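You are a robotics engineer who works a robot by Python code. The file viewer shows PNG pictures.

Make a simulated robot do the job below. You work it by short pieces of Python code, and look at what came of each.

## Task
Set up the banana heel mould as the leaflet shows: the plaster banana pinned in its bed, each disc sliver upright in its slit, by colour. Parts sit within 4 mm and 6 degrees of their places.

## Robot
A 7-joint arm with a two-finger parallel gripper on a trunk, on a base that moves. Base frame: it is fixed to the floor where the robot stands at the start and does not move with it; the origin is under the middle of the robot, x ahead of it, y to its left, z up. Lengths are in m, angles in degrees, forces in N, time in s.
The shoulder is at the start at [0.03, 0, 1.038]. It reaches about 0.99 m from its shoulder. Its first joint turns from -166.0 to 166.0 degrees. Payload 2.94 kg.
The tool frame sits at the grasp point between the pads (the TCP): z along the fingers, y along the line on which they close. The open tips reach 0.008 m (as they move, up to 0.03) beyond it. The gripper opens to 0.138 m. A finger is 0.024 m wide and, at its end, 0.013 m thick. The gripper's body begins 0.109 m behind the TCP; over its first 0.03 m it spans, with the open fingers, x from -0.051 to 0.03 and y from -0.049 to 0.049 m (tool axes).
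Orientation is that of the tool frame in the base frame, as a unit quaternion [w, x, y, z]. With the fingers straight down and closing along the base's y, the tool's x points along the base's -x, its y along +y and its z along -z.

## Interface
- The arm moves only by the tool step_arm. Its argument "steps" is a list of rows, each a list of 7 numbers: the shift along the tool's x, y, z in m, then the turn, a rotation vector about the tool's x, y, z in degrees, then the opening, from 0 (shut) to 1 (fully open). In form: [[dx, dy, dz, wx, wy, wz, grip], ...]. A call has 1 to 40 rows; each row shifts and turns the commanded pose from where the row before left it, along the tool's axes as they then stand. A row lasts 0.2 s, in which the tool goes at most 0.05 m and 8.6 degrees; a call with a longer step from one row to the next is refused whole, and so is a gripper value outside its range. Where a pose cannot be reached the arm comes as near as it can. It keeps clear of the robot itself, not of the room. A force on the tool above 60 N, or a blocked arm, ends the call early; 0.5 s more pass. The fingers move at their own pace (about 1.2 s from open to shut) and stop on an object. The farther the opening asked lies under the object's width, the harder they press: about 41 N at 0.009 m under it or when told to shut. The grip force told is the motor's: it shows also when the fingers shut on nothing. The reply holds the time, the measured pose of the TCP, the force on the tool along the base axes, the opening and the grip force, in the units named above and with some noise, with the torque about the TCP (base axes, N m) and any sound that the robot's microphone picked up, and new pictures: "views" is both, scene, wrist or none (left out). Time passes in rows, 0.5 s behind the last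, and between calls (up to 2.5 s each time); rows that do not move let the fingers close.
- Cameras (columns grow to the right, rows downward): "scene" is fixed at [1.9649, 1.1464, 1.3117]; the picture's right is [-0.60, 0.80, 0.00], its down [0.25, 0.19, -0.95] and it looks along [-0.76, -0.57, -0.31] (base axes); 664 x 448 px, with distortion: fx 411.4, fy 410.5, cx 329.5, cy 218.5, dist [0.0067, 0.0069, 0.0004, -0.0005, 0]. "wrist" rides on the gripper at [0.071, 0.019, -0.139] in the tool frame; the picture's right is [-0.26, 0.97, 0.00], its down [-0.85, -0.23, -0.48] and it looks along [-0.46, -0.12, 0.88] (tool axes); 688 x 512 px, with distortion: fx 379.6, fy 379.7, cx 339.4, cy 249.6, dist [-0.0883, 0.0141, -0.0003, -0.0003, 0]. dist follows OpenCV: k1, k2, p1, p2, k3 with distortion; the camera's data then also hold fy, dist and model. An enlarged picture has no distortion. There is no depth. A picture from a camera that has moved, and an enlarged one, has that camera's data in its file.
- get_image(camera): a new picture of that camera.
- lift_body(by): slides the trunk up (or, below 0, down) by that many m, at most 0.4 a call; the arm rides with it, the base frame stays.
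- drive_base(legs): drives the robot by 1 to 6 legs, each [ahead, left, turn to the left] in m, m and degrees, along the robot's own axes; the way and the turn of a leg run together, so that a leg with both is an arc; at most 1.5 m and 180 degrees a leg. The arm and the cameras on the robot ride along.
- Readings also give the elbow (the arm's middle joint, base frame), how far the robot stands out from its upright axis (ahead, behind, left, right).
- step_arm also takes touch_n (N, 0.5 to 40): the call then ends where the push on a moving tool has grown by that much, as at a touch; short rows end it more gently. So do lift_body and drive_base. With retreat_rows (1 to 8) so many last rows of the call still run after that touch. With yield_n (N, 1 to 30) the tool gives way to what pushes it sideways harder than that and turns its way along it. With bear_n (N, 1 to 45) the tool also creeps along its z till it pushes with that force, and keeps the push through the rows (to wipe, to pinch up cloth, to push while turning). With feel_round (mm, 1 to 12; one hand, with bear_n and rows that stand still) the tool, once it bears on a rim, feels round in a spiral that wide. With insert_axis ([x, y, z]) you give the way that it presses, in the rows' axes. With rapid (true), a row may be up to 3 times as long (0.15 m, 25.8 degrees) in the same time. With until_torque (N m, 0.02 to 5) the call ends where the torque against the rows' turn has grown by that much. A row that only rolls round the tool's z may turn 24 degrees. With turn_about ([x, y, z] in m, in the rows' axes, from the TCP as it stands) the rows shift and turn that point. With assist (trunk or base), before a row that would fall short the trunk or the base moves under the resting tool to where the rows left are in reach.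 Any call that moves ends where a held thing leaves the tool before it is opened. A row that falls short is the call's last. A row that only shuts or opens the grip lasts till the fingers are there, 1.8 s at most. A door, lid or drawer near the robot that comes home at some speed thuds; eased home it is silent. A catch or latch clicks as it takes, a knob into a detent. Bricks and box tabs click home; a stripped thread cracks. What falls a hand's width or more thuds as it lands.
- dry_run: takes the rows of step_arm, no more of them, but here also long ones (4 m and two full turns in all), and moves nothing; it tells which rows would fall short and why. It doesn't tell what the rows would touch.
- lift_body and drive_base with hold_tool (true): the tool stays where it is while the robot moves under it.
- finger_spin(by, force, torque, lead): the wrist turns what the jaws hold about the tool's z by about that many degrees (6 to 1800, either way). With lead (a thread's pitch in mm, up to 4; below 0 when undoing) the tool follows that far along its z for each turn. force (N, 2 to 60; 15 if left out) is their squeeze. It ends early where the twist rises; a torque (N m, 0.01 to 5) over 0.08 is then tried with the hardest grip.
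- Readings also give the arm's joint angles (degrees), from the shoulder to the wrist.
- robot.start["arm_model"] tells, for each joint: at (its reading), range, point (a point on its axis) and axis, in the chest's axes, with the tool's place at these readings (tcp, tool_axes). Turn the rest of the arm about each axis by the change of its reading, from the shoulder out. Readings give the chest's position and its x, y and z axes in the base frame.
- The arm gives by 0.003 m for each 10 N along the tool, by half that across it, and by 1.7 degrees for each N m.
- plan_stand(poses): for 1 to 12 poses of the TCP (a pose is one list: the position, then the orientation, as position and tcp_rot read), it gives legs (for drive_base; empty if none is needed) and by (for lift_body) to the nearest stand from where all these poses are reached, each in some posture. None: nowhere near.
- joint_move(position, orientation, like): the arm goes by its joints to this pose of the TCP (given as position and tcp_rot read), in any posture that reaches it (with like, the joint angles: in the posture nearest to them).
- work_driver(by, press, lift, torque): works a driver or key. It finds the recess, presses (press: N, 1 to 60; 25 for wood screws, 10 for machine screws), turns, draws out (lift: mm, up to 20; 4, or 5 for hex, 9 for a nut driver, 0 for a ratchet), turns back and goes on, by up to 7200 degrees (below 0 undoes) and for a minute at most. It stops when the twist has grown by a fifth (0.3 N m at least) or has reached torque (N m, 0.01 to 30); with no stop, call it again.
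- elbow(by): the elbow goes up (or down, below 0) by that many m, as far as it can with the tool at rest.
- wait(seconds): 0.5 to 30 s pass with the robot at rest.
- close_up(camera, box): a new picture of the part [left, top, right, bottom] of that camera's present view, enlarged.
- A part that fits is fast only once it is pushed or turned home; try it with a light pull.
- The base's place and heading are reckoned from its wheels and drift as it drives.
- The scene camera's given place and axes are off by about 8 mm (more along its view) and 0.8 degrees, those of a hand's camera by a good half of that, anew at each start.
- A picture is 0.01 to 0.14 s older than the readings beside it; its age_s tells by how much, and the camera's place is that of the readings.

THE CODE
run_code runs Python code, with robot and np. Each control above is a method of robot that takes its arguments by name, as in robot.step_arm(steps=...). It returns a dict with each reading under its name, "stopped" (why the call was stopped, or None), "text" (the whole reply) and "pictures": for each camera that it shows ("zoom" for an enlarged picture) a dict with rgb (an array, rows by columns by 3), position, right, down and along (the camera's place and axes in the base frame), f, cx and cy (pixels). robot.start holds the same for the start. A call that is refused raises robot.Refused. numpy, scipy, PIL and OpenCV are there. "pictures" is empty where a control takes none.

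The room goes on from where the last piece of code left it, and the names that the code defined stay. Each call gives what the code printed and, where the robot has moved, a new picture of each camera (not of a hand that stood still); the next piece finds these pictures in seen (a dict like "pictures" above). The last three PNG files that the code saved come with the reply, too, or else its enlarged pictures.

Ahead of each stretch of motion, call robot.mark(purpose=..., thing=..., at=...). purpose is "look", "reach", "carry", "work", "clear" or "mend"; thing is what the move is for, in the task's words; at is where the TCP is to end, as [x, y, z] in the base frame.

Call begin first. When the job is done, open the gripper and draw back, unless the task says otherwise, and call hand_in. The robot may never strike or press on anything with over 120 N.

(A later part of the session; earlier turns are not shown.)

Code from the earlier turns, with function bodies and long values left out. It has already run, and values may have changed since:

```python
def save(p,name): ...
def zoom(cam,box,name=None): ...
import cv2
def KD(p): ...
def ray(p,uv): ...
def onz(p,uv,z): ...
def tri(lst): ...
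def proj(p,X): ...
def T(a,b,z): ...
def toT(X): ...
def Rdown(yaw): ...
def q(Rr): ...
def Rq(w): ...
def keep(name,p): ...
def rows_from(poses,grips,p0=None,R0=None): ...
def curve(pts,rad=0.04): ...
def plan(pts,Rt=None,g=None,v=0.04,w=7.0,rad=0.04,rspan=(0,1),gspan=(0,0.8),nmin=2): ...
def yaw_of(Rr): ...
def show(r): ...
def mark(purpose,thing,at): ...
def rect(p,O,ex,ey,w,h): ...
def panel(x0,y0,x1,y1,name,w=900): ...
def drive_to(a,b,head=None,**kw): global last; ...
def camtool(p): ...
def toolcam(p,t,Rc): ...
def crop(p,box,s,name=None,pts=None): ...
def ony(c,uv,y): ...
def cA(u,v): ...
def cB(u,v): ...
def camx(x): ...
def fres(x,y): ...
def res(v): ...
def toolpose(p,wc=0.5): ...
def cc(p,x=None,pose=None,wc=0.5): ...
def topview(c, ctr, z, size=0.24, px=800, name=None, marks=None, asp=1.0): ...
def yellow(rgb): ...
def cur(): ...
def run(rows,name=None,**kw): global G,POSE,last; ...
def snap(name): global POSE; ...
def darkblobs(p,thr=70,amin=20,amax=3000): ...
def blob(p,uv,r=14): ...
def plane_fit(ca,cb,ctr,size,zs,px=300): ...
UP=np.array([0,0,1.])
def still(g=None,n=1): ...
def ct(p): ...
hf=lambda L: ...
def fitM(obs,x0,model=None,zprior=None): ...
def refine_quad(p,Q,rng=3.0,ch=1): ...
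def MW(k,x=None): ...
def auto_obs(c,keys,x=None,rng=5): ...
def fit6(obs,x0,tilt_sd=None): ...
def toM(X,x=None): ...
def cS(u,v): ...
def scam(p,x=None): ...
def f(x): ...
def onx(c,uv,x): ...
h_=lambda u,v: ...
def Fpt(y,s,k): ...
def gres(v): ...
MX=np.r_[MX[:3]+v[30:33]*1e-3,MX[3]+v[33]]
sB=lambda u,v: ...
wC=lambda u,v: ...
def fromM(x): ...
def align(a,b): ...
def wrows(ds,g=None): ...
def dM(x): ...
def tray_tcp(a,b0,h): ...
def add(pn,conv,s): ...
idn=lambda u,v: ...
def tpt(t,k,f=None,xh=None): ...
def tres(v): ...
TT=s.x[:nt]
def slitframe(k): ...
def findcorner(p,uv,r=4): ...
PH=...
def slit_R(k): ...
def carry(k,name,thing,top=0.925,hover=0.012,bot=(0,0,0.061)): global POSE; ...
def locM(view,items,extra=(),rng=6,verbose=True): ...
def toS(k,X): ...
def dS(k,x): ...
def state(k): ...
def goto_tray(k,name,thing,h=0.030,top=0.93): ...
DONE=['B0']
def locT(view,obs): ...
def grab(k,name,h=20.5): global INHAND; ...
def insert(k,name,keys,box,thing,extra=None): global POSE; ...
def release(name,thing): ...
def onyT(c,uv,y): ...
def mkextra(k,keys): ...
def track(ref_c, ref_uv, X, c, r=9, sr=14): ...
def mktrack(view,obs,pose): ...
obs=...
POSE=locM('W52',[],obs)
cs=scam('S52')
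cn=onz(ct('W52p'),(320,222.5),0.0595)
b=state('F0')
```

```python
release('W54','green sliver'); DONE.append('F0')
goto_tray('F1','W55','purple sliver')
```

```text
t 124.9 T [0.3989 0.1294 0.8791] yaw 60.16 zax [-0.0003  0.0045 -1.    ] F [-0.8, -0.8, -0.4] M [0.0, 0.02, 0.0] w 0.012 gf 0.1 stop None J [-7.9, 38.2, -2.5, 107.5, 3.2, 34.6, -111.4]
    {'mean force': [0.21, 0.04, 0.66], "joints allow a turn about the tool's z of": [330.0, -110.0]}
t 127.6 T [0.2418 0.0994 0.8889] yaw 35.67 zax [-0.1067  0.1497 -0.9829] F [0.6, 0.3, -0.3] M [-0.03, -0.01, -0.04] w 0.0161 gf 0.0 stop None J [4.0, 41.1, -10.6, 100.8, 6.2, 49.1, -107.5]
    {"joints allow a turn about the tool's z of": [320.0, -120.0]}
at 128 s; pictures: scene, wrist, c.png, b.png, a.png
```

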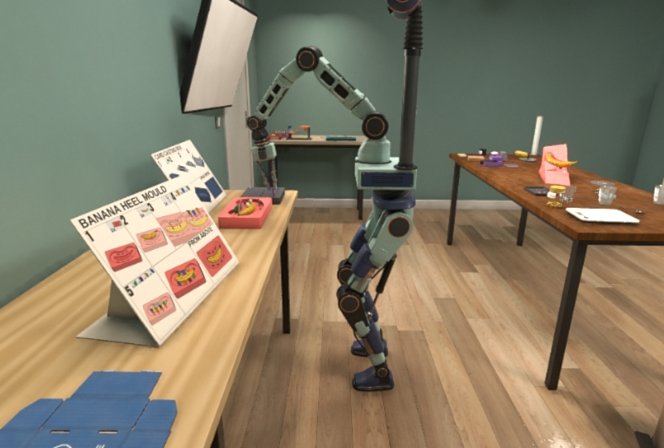

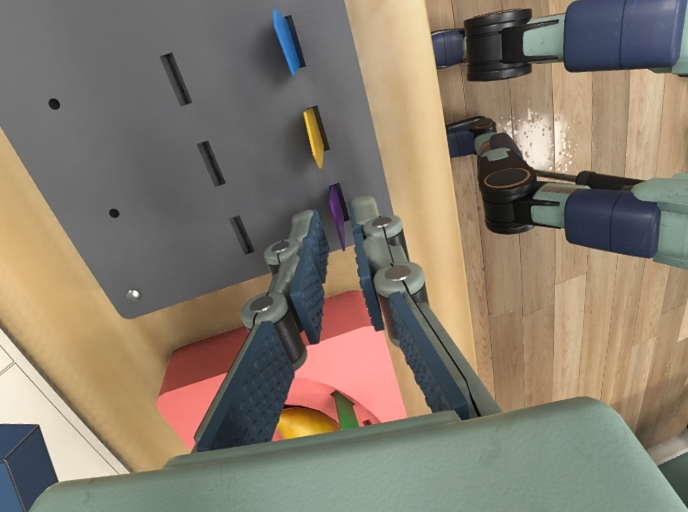

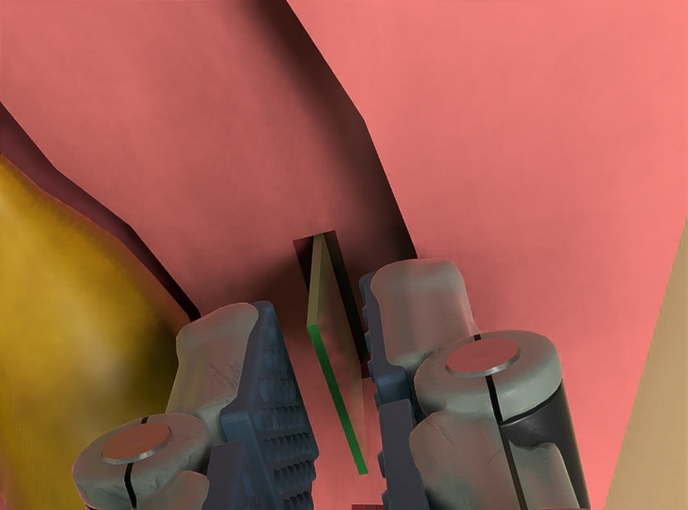

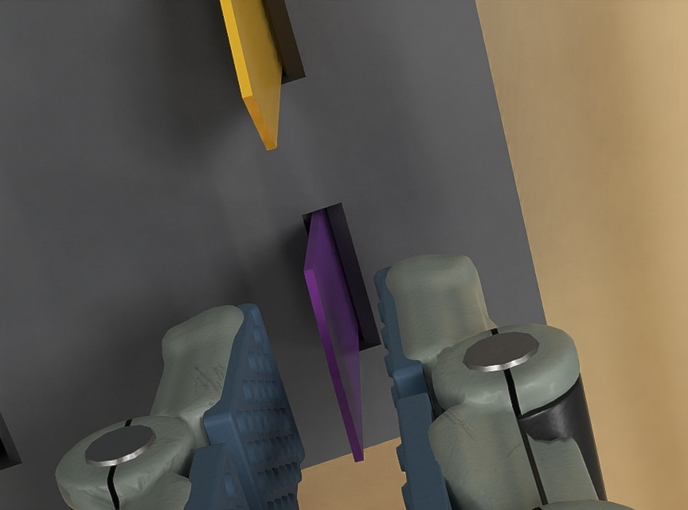

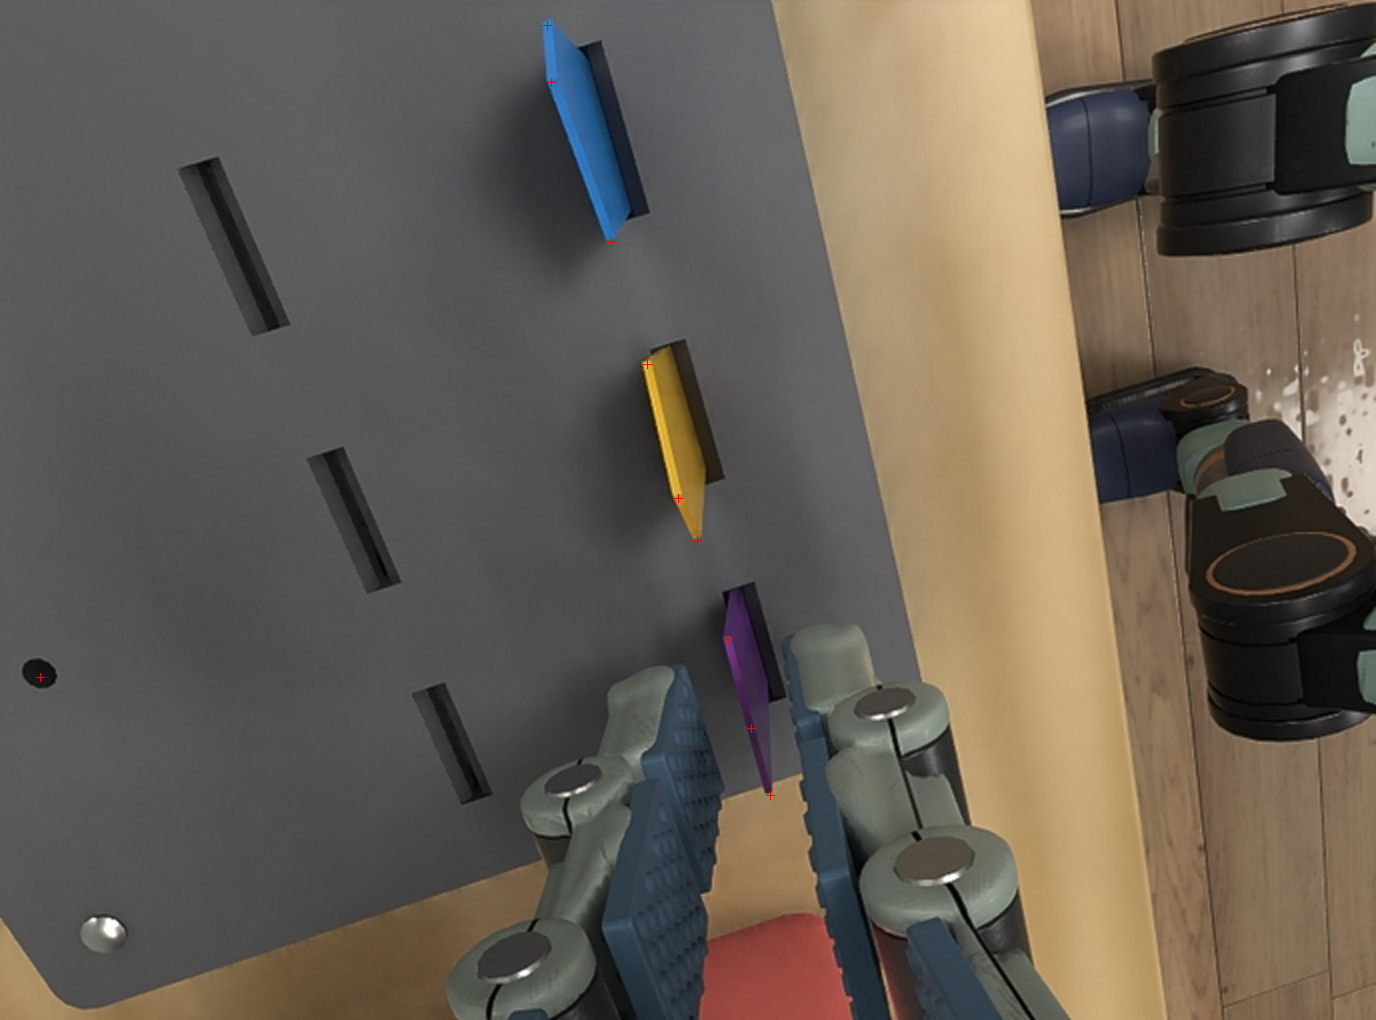

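```python
POSE=locT('W55',[('W55p',tpt(TT,'F1',f),uv) for f,uv in [('c0',(302,215)),('c1',(341,202)),('c2',(380,345)),('v0',(308,270)),('v2',(359.5,462))]]+[('W55t',PH[1],h_(39,673)),('W55t',tpt(TT,'B1','c1'),h_(219,156)),('W55t',tpt(TT,'B2','c2'),h_(402,582)),('W55t',tpt(TT,'F3','c2'),h_(650,212))])
grab('F1','W56',21)
carry('F1','W57','purple sliver',top=0.948,hover=0.011,bot=(-0.0004,0,0.0595))
keep('W57p',zoom('wrist',[250,130,430,264],'a.png')); keep('W57m',zoom('wrist',[110,60,470,328],'c.png'))
keep('S57',zoom('scene',[222,178,278,216],'b.png'));
```

```text
locT [ 0.3097  0.2887 -0.0595  0.0147 -0.0291  0.1541] rms 0.86
to go [0.299  0.0923 8.4148]
t 129.4 T [0.2437 0.0982 0.8805] yaw 35.92 zax [-0.1071  0.1495 -0.9829] F [0.2, 0.1, -0.9] M [0.02, 0.0, 0.02] w 0.0014 gf 36.2 stop None J [4.2, 42.0, -10.4, 101.0, 6.3, 48.1, -107.6]
    {'mean force': [-0.06, 0.14, -0.16], "joints allow a turn about the tool's z of": [320.0, -120.0]}
t 132.6 T [0.4453 0.1151 0.9008] yaw 44.05 zax [-0.0026  0.0011 -1.    ] F [0.4, -0.9, 0.9] M [0.03, 0.01, 0.03] w 0.0014 gf 36.5 stop None J [-16.8, 35.1, -6.2, 108.9, 6.0, 36.3, -91.7]
    {"joints allow a turn about the tool's z of": [310.0, -130.0]}
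at 133 s; pictures: scene, wrist, a.png, c.png, b.png
```

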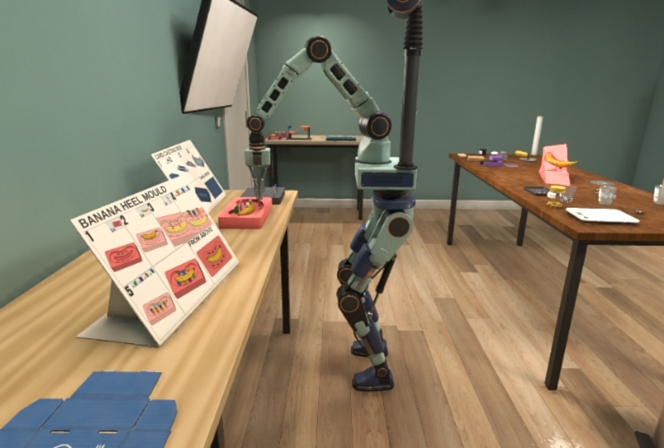

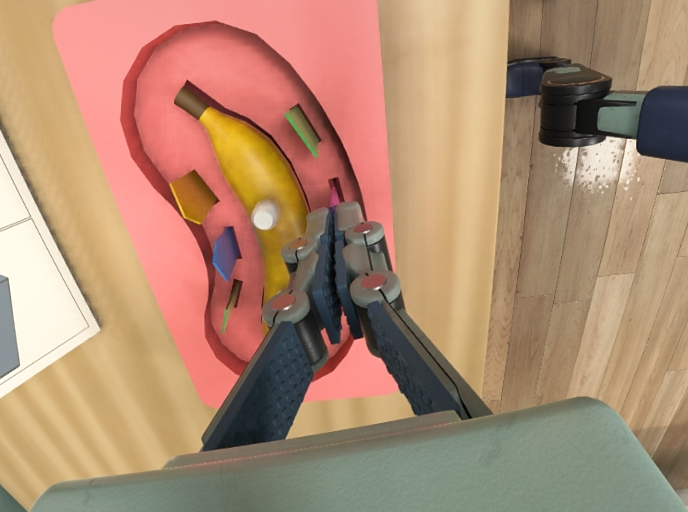

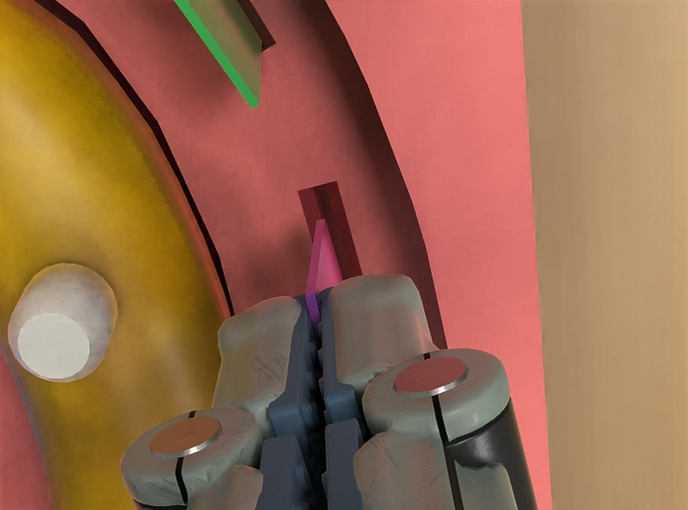

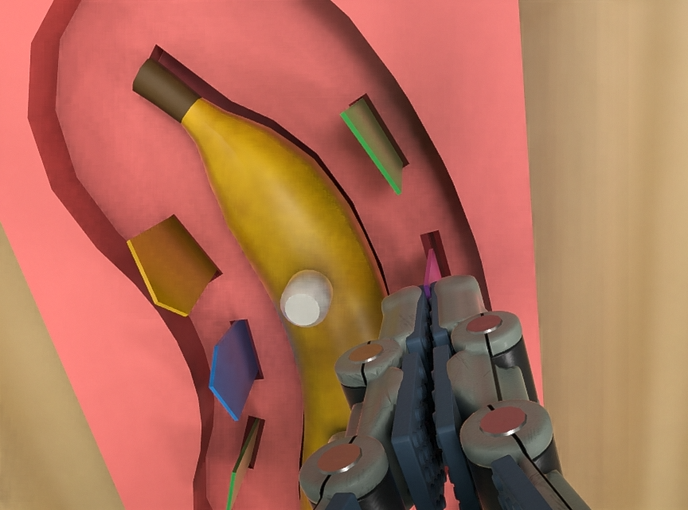

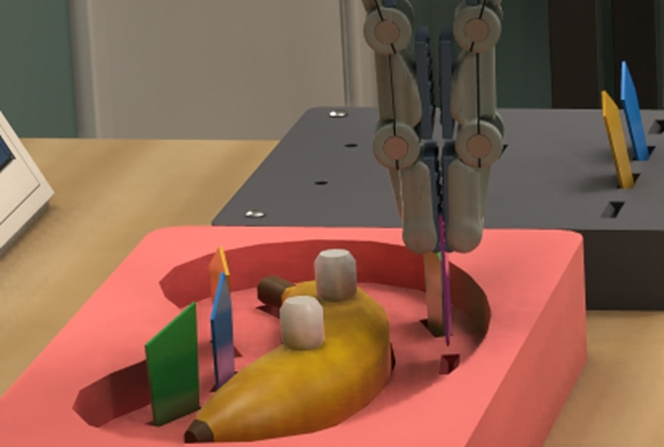

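```python
def insert(k,name,keys,box,thing,extra=None):
    global POSE
    b=state(k); d=np.array([0.55,-0.2,1.3])-b
    run(wrows([dS(k,d*[0.5,0.5,0.25]),dS(k,d*[0.4,0.4,0.45]),dS(k,d*[0.1,0.1,0.3])]),name)
    keep(name+'m',zoom('wrist',box)); keep(name+'p',zoom('wrist',[250,130,430,264],'c.png'))
    POSE=locM(name,[(name+'m',keys)],extra(name) if extra else ()); b=state(k)
    if abs(b[0])>1.1 or abs(b[1])>1.3: print('not centred'); return False
    mark('work',thing,POSE[0]-0.01*UP)
    d=np.array([0,0.1,-9.1])-b
    run(wrows([dS(k,d*[0.4,0.5,0.2]),dS(k,d*[0.2,0.3,0.25]),dS(k,d*[0,0,0.25]),dS(k,d*[0,0,0.17]),dS(k,d*[0,0,0.13]),dS(k,[0,0,-1.0]),dS(k,[0,0,-0.9])])+still(None,2),name+'i',touch_n=7)
    keep(name+'im',zoom('wrist',box)); keep(name+'ip',zoom('wrist',[250,130,430,264],'a.png'))
    POSE=locM(name+'i',[(name+'im',keys)],extra(name+'i') if extra else ()); b=state(k)
    return b[2]<-8.3
obs=[('W57p','F1',[0,1],[(297,190.5),(336,180.5)]),('W57p','F0',[2],[(276,42)]),('W57m','stem',[0],[(157,44)]),('W57m','F0',[1],[(364,93)]),('W57m','B0',[2],[(223,272)]),('W57m','B1',[1,2],[(246,319),(263,378)]),('W57m','B2',[1,2],[(265.5,420),(252.5,469)])]
POSE=locM('W57',[],obs); p,Rr=POSE
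cs=scam('S57'); sc_=onx(cs,(448,345),-0.0108); print('scene corner',sc_)
zb=(sc_[2]*1e-3+0.0593)/2
cn=onz(ct('W57p'),(320.5,219.5),zb); print(cn*1e3)
bot=np.array([cn[0]-0.0108,cn[1],zb]); b=state('F1')
if np.abs(b[:2]).max()<3:
    print(insert('F1','W58',[],[100,60,460,328],'purple sliver',mktrack('W57',obs,POSE)))
keep('S58',zoom('scene',[222,178,278,216],'b.png'));
```

```text
loc [ 1.1135 -0.5791  0.3229 -0.0794  0.064   0.0617] rms 1.21 max 4.1
scene corner [-10.8      0.2808  60.3401]
[10.4456  0.2351 59.82  ]
F1 bottom [ 0.9151  0.1927 10.703 ] tips [ 0.9834 -0.0827 41.5226] yaw err 0.01
F1 bottom [ 0.9151  0.1927 10.703 ] tips [ 0.9834 -0.0827 41.5226] yaw err 0.01
t 133.6 T [0.4439 0.117  0.8911] yaw 44.05 zax [-0.0026  0.0011 -1.    ] F [-0.4, 0.7, 0.3] M [0.01, 0.0, 0.03] w 0.0014 gf 36.6 stop None J [-16.5, 36.3, -5.9, 108.9, 6.1, 35.2, -91.9]
    {"joints allow a turn about the tool's z of": [310.0, -130.0]}
track [0.99, 0.98, 0.98, 0.99, 0.99, 0.98, 0.99, 0.99, 0.99, 0.97]
loc [-0.6307 -0.4333  0.4272 -0.0979  0.0657  0.0499] rms 1.22 max 4.2
F1 bottom [-0.0611  0.1278  1.1311] tips [ 0.0011 -0.1544 31.9507] yaw err 0.02
t 135.5 T [0.4441 0.1157 0.8806] yaw 44.05 zax [-0.0026  0.0011 -1.    ] F [-0.9, 0.8, 5.2] M [0.06, -0.01, -0.02] w 0.0014 gf 36.4 stop None J [-16.2, 37.6, -5.6, 108.7, 6.2, 34.0, -92.0]
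    {'mean force': [-0.42, 0.96, 4.95], "joints allow a turn about the tool's z of": [310.0, -130.0]}
track [0.97, 0.98, 0.99, 0.99, 0.98, 0.99, 1.0, 0.99, 0.99]
loc [ 0.4334 -0.718   0.8545 -0.1129  0.026   0.0306] rms 1.38 max 4.5
F1 bottom [-0.3122 -0.5369 -8.7206] tips [-0.2206 -0.7777 22.0993] yaw err -0.02
True
at 136 s; pictures: scene, wrist, c.png, a.png, b.png
```

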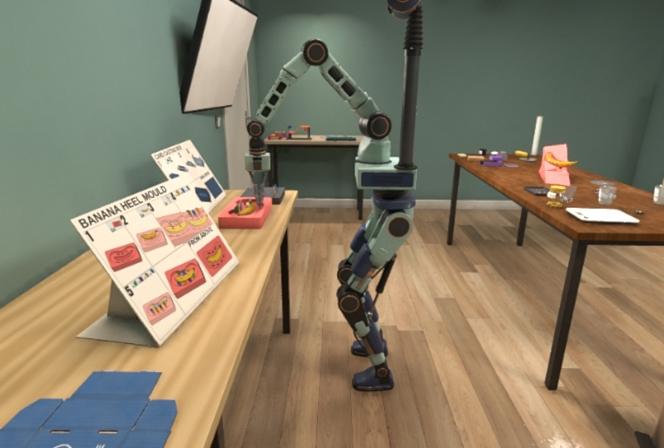

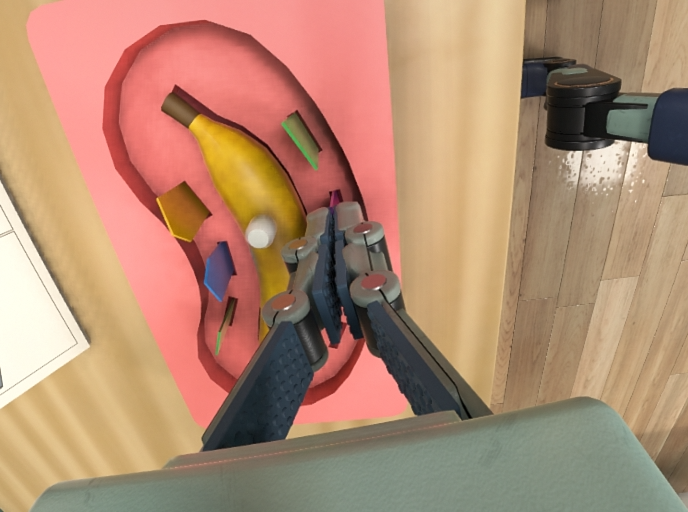

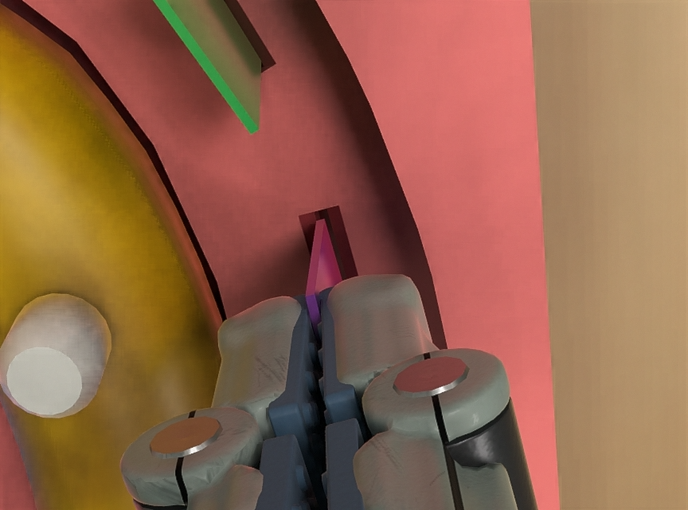

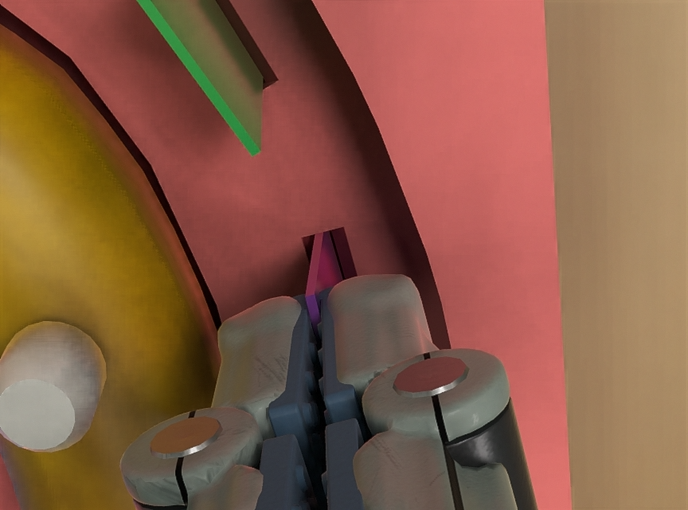

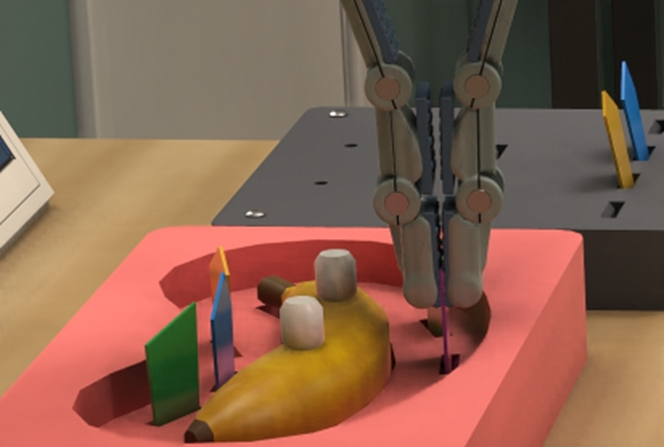

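```python
release('W59','purple sliver'); DONE.append('F1')
goto_tray('F2','W60','amber sliver')
```

```text
t 136.6 T [0.444  0.1157 0.8806] yaw 44.05 zax [-0.0026  0.0011 -1.    ] F [0.5, 0.3, 0.6] M [0.04, 0.02, -0.03] w 0.0119 gf 0.1 stop None J [-16.2, 37.5, -5.6, 108.7, 6.1, 34.0, -92.0]
    {'mean force': [0.02, 0.03, -0.09], "joints allow a turn about the tool's z of": [310.0, -130.0]}
t 139.5 T [0.1989 0.0993 0.89  ] yaw 35.92 zax [-0.1071  0.1495 -0.9829] F [-0.7, -0.1, 0.3] M [0.0, 0.0, 0.02] w 0.0158 gf 0.2 stop None J [7.8, 42.5, -12.2, 98.1, 6.5, 50.3, -112.6]
    {"joints allow a turn about the tool's z of": [330.0, -110.0]}
at 140 s; pictures: scene, wrist, c.png, b.png, a.png
```

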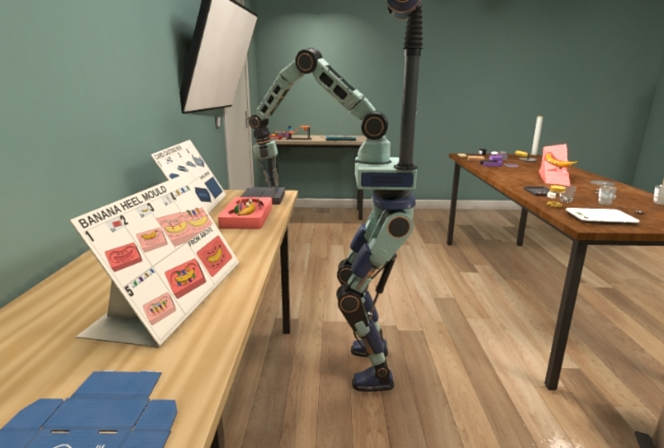

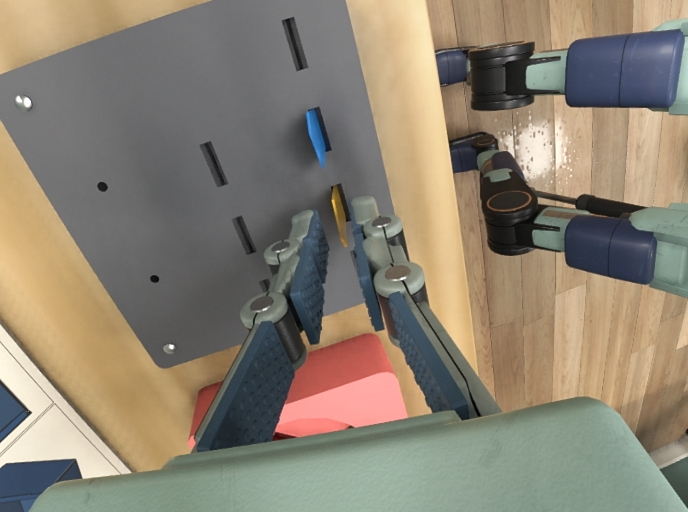

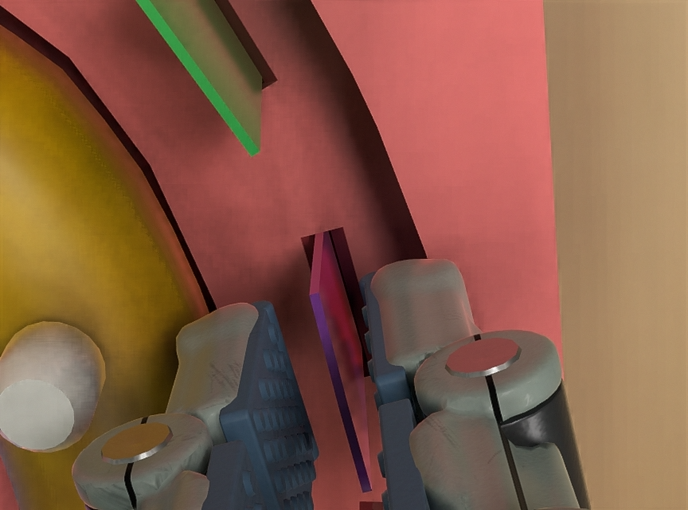

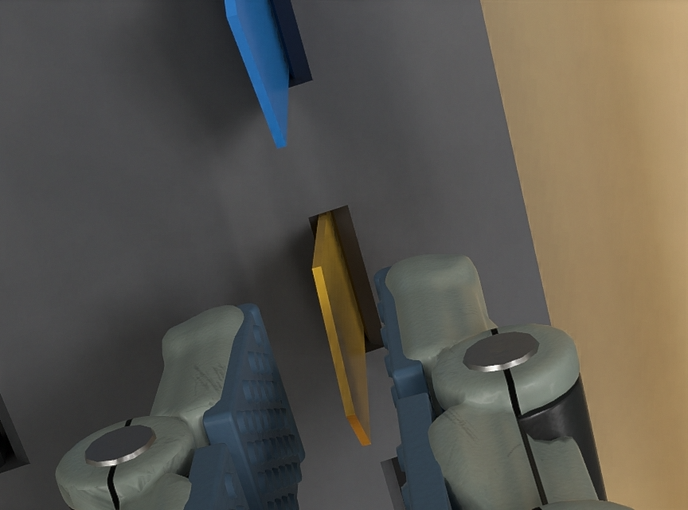

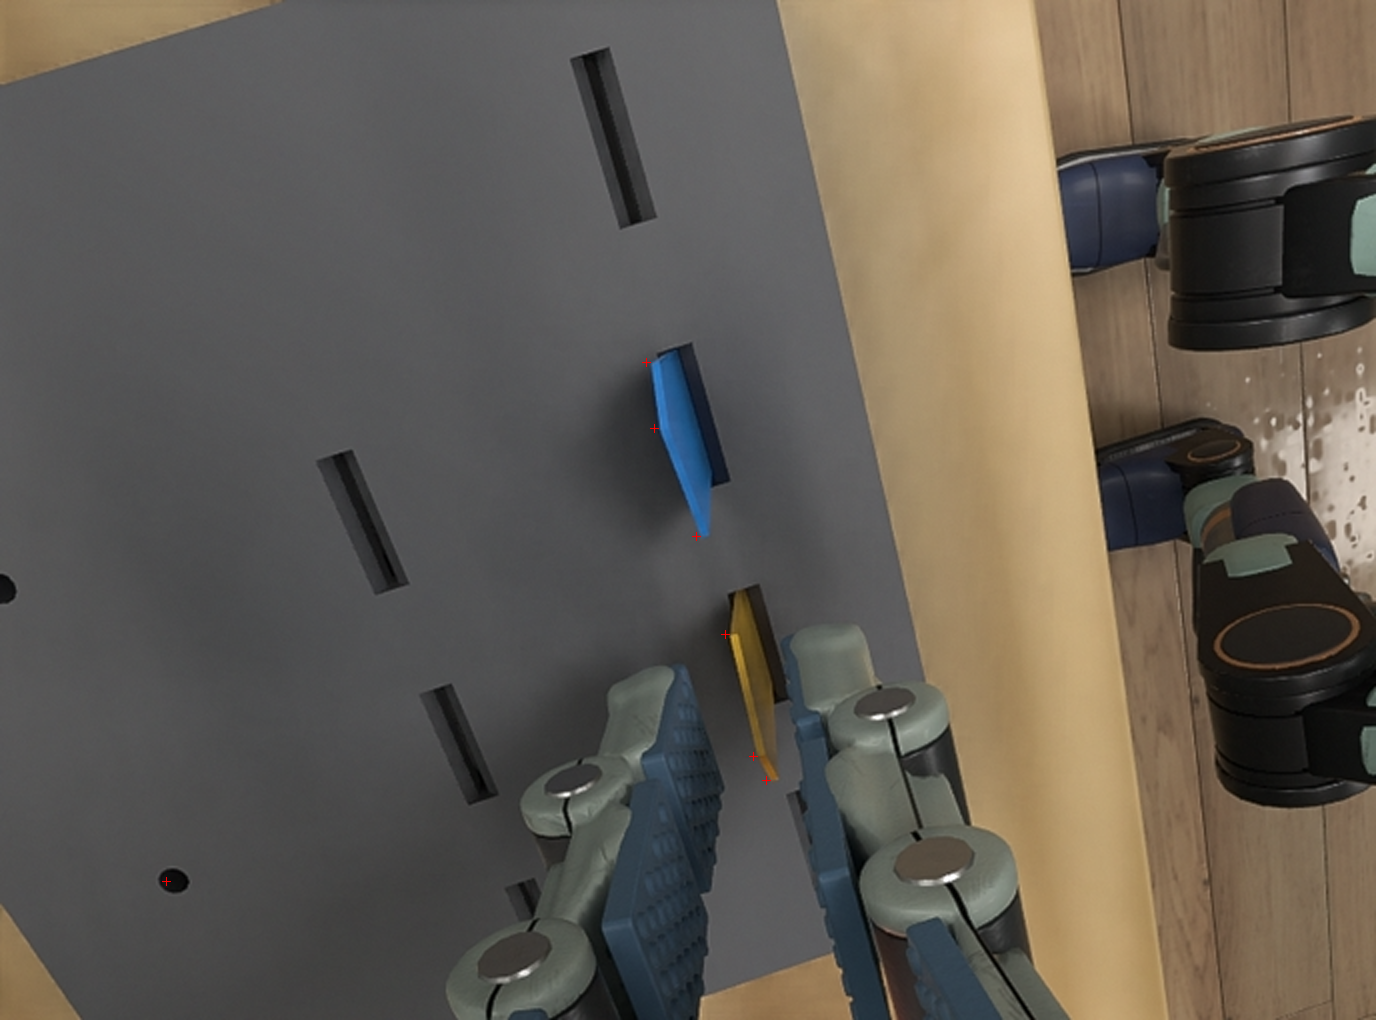

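```python
POSE=locT('W60',[('W60p',tpt(TT,'F2',f),uv) for f,uv in [('c0',(308,217.5)),('c1',(347,205)),('v0',(316.5,267)),('v2',(366.5,445))]]+[('W60t',PH[1],h_(173,880)),('W60t',tpt(TT,'B1','c1'),h_(352,449)),('W60t',tpt(TT,'B2','c2'),h_(499,795)),('W60t',tpt(TT,'F0','c1'),h_(609,46)),('W60p',tpt(TT,'F3','c2'),(312.5,79.5))])
grab('F2','W61',21)
carry('F2','W62','amber sliver',top=0.948,hover=0.011,bot=(-0.0004,0,0.0595))
keep('W62p',zoom('wrist',[250,130,430,264],'a.png')); keep('W62m',zoom('wrist',[80,20,440,288],'c.png'))
keep('S62',zoom('scene',[222,180,278,218],'b.png'));
```

```text
locT [ 0.5204 -1.2877 -0.4586  0.0141 -0.0222  0.059 ] rms 0.53
to go [-0.6173  0.8169  9.5809]
t 141.3 T [0.2002 0.0976 0.8821] yaw 35.92 zax [-0.1071  0.1495 -0.9829] F [0.8, -1.3, -1.2] M [-0.02, -0.05, 0.0] w 0.0013 gf 36.3 stop None J [8.0, 43.2, -11.9, 98.7, 6.5, 48.9, -112.7]
    {'mean force': [0.13, 0.01, 0.33], "joints allow a turn about the tool's z of": [330.0, -110.0]}
t 145.3 T [0.4911 0.1155 0.9003] yaw 28.13 zax [-0.0019  0.0078 -1.    ] F [0.0, 0.0, -0.1] M [0.01, -0.03, 0.0] w 0.0013 gf 36.3 stop None J [-24.3, 36.6, -9.3, 106.0, 9.3, 38.6, -73.2]
    {"joints allow a turn about the tool's z of": [290.0, -150.0]}
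at 145 s; pictures: scene, wrist, a.png, c.png, b.png
```

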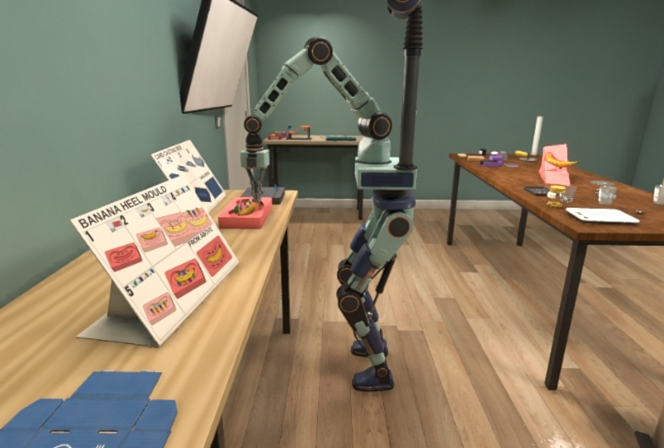

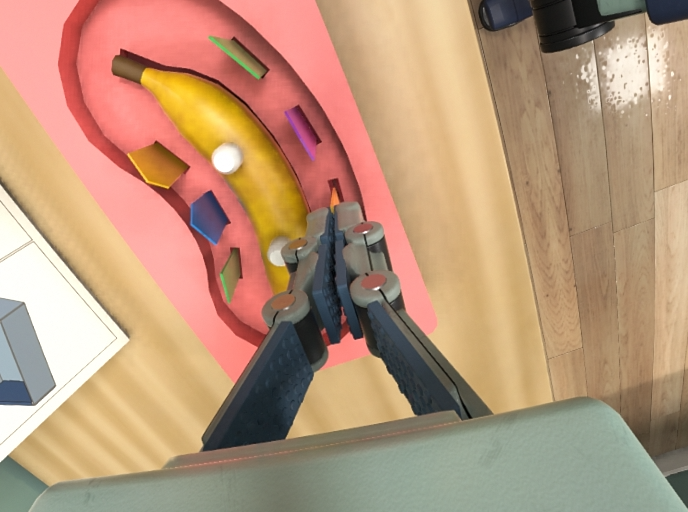

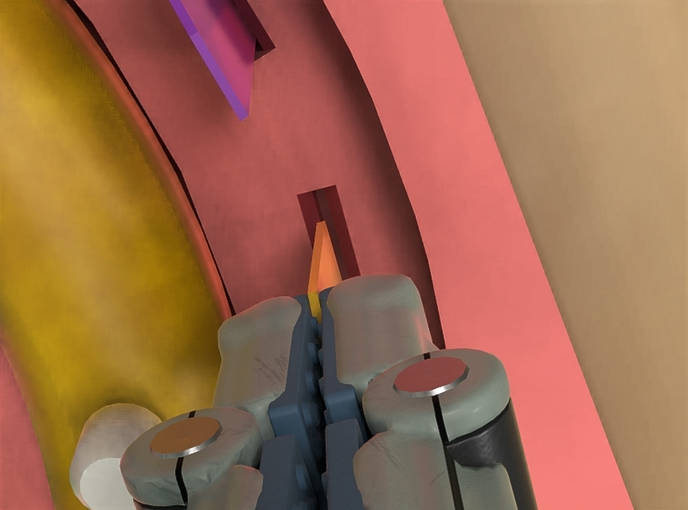

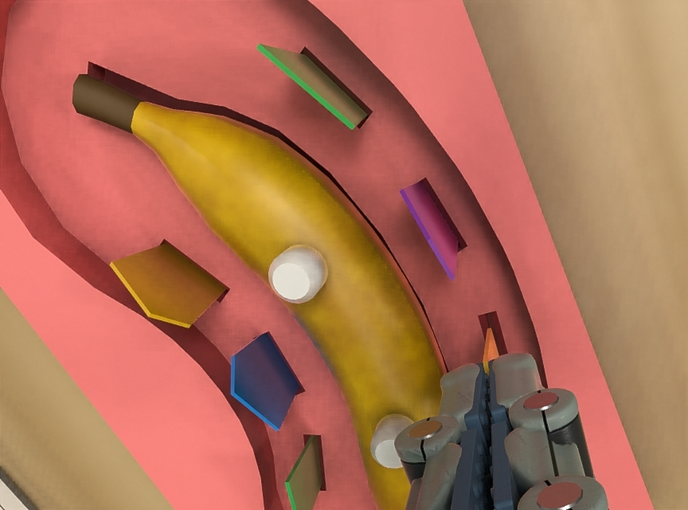

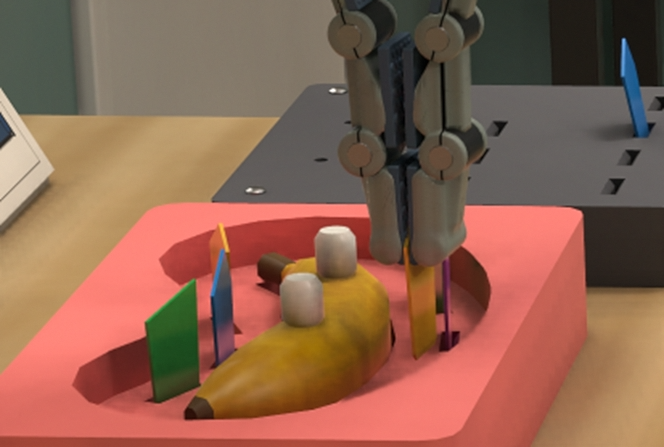

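```python
obs=[('W62p','F2',[0,1],[(296.5,194.5),(335.5,184.5)]),('W62p','F1',[2],[(275.5,47.5)]),('W62m','stem',[0],[(88,61)]),('W62m','F0',[1,2],[(305.5,46.5),(372,112)]),('W62m','B0',[2],[(229.5,290)]),('W62m','B1',[2],[(304.5,389)]),('W62m','B2',[1,2],[(320.5,435),(325.5,489)])]
POSE=locM('W62',[],obs); p,Rr=POSE
cs=scam('S62'); sc_=onx(cs,(416,358),-0.0108); print('scene corner',sc_)
zb=(sc_[2]*1e-3+0.0595)/2
cn=onz(ct('W62p'),(321.5,222.5),zb); print(cn*1e3)
bot=np.array([cn[0]-0.0108,cn[1],zb]); b=state('F2')
if np.abs(b[:2]).max()<3:
    print(insert('F2','W63',[],[70,20,430,288],'amber sliver',mktrack('W62',obs,POSE)))
keep('S63',zoom('scene',[222,180,278,218],'b.png'));
```

```text
loc [-0.0398 -0.6425  0.7724  0.0713 -0.0354  0.0976] rms 1.33 max 3.6
scene corner [-10.8      0.4038  59.9034]
[ 9.9851  0.2663 59.7017]
F2 bottom [ 0.5328  0.466  11.2153] tips [ 0.466  -0.0593 41.9136] yaw err 0.24
F2 bottom [ 0.5328  0.466  11.2153] tips [ 0.466  -0.0593 41.9136] yaw err 0.24
t 146.2 T [0.4895 0.1161 0.8909] yaw 28.13 zax [-0.0039  0.0073 -1.    ] F [-0.8, 0.2, 0.1] M [-0.01, -0.02, 0.0] w 0.0013 gf 36.1 stop None J [-24.0, 37.9, -8.9, 105.8, 9.4, 37.4, -73.4]
    {"joints allow a turn about the tool's z of": [290.0, -150.0]}
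track [0.98, 0.98, 0.99, 0.99, 0.98, 0.98, 0.99, 0.99, 0.99]
loc [ 0.1038 -0.6052 -0.5035  0.07   -0.0088  0.1003] rms 1.37 max 4.5
F2 bottom [ 0.0515 -0.5243  0.9365] tips [ 0.0185 -1.1044 31.6338] yaw err 0.22
t 148.1 T [0.4897 0.1172 0.8797] yaw 28.13 zax [-0.0019  0.0078 -1.    ] F [0.0, 1.2, 4.5] M [0.09, -0.02, 0.02] w 0.0013 gf 36.2 stop None J [-23.7, 39.1, -8.5, 105.9, 9.6, 36.1, -73.5]
    {'mean force': [-0.19, -0.05, 4.86], "joints allow a turn about the tool's z of": [290.0, -150.0]}
track [0.96, 0.97, 0.98, 0.99, 0.99, 0.98, 0.99, 0.99, 0.98]
loc [-0.3552  0.2039  0.9058  0.0451  0.007   0.0896] rms 1.35 max 4.4
F2 bottom [-0.1321  0.0284 -9.0325] tips [-0.1899 -0.5354 21.6651] yaw err 0.23
True
at 148 s; pictures: scene, wrist, c.png, a.png, b.png
```

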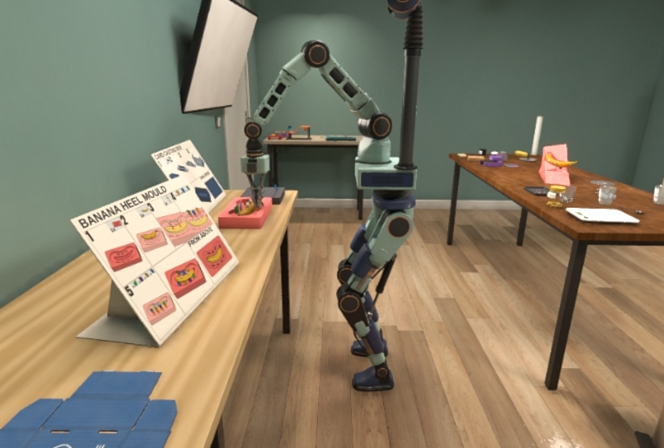

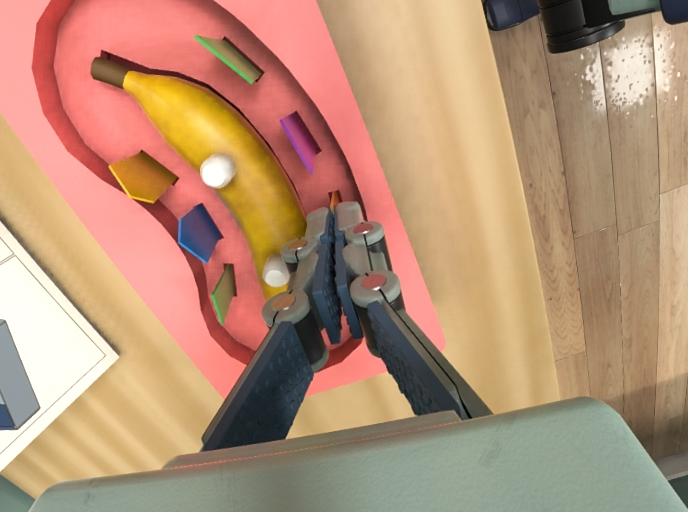

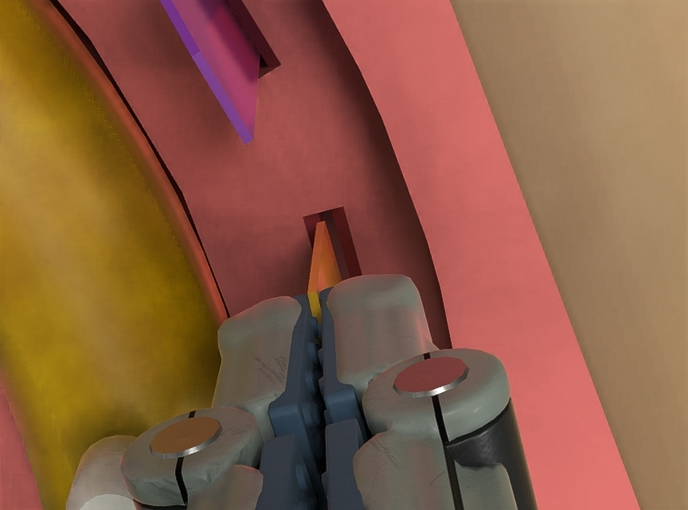

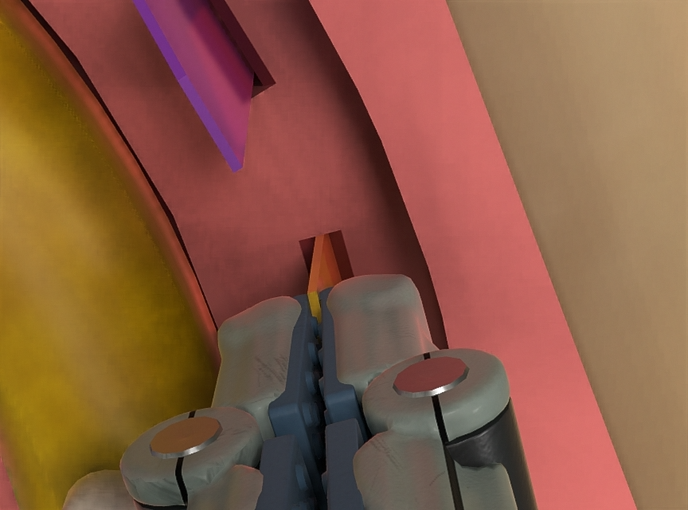

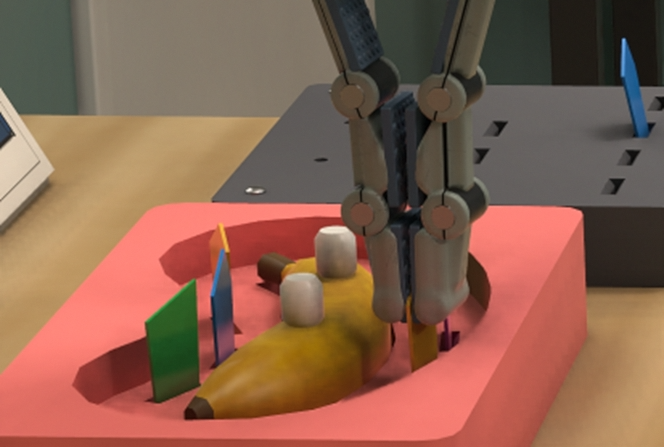

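```python
c=cc('W63ip',None,POSE)
for uv,h in [((181,78),34.3),((236.5,171),35.7)]: print('purple',toS('F1',onz(c,uv,MX[2]+h*1e-3)))
print('slit corner',toS('F1',onz(c,(276,83),MX[2])))
release('W64','amber sliver'); DONE.append('F2')
goto_tray('F3','W65','blue sliver')
```

```text
purple [-0.4686 -0.6532 34.3   ]
purple [11.701  -0.8708 35.7   ]
slit corner [12.0793  3.2674  0.    ]
t 149.2 T [0.4897 0.1172 0.8797] yaw 28.13 zax [-0.0039  0.0073 -1.    ] F [1.1, 0.0, 0.2] M [-0.03, 0.01, -0.01] w 0.0119 gf 0.1 stop None J [-23.7, 39.0, -8.5, 105.9, 9.5, 36.2, -73.5]
    {'mean force': [-0.06, 0.1, 0.36], "joints allow a turn about the tool's z of": [290.0, -150.0]}
t 152.7 T [0.1569 0.0986 0.8906] yaw 35.95 zax [-0.1091  0.1427 -0.9837] F [-0.6, -0.1, 0.0] M [0.02, 0.0, -0.02] w 0.0159 gf 0.0 stop None J [12.6, 43.9, -11.8, 95.2, 5.2, 51.2, -115.8]
    {"joints allow a turn about the tool's z of": [330.0, -100.0]}
at 153 s; pictures: scene, wrist, c.png, b.png, a.png
```

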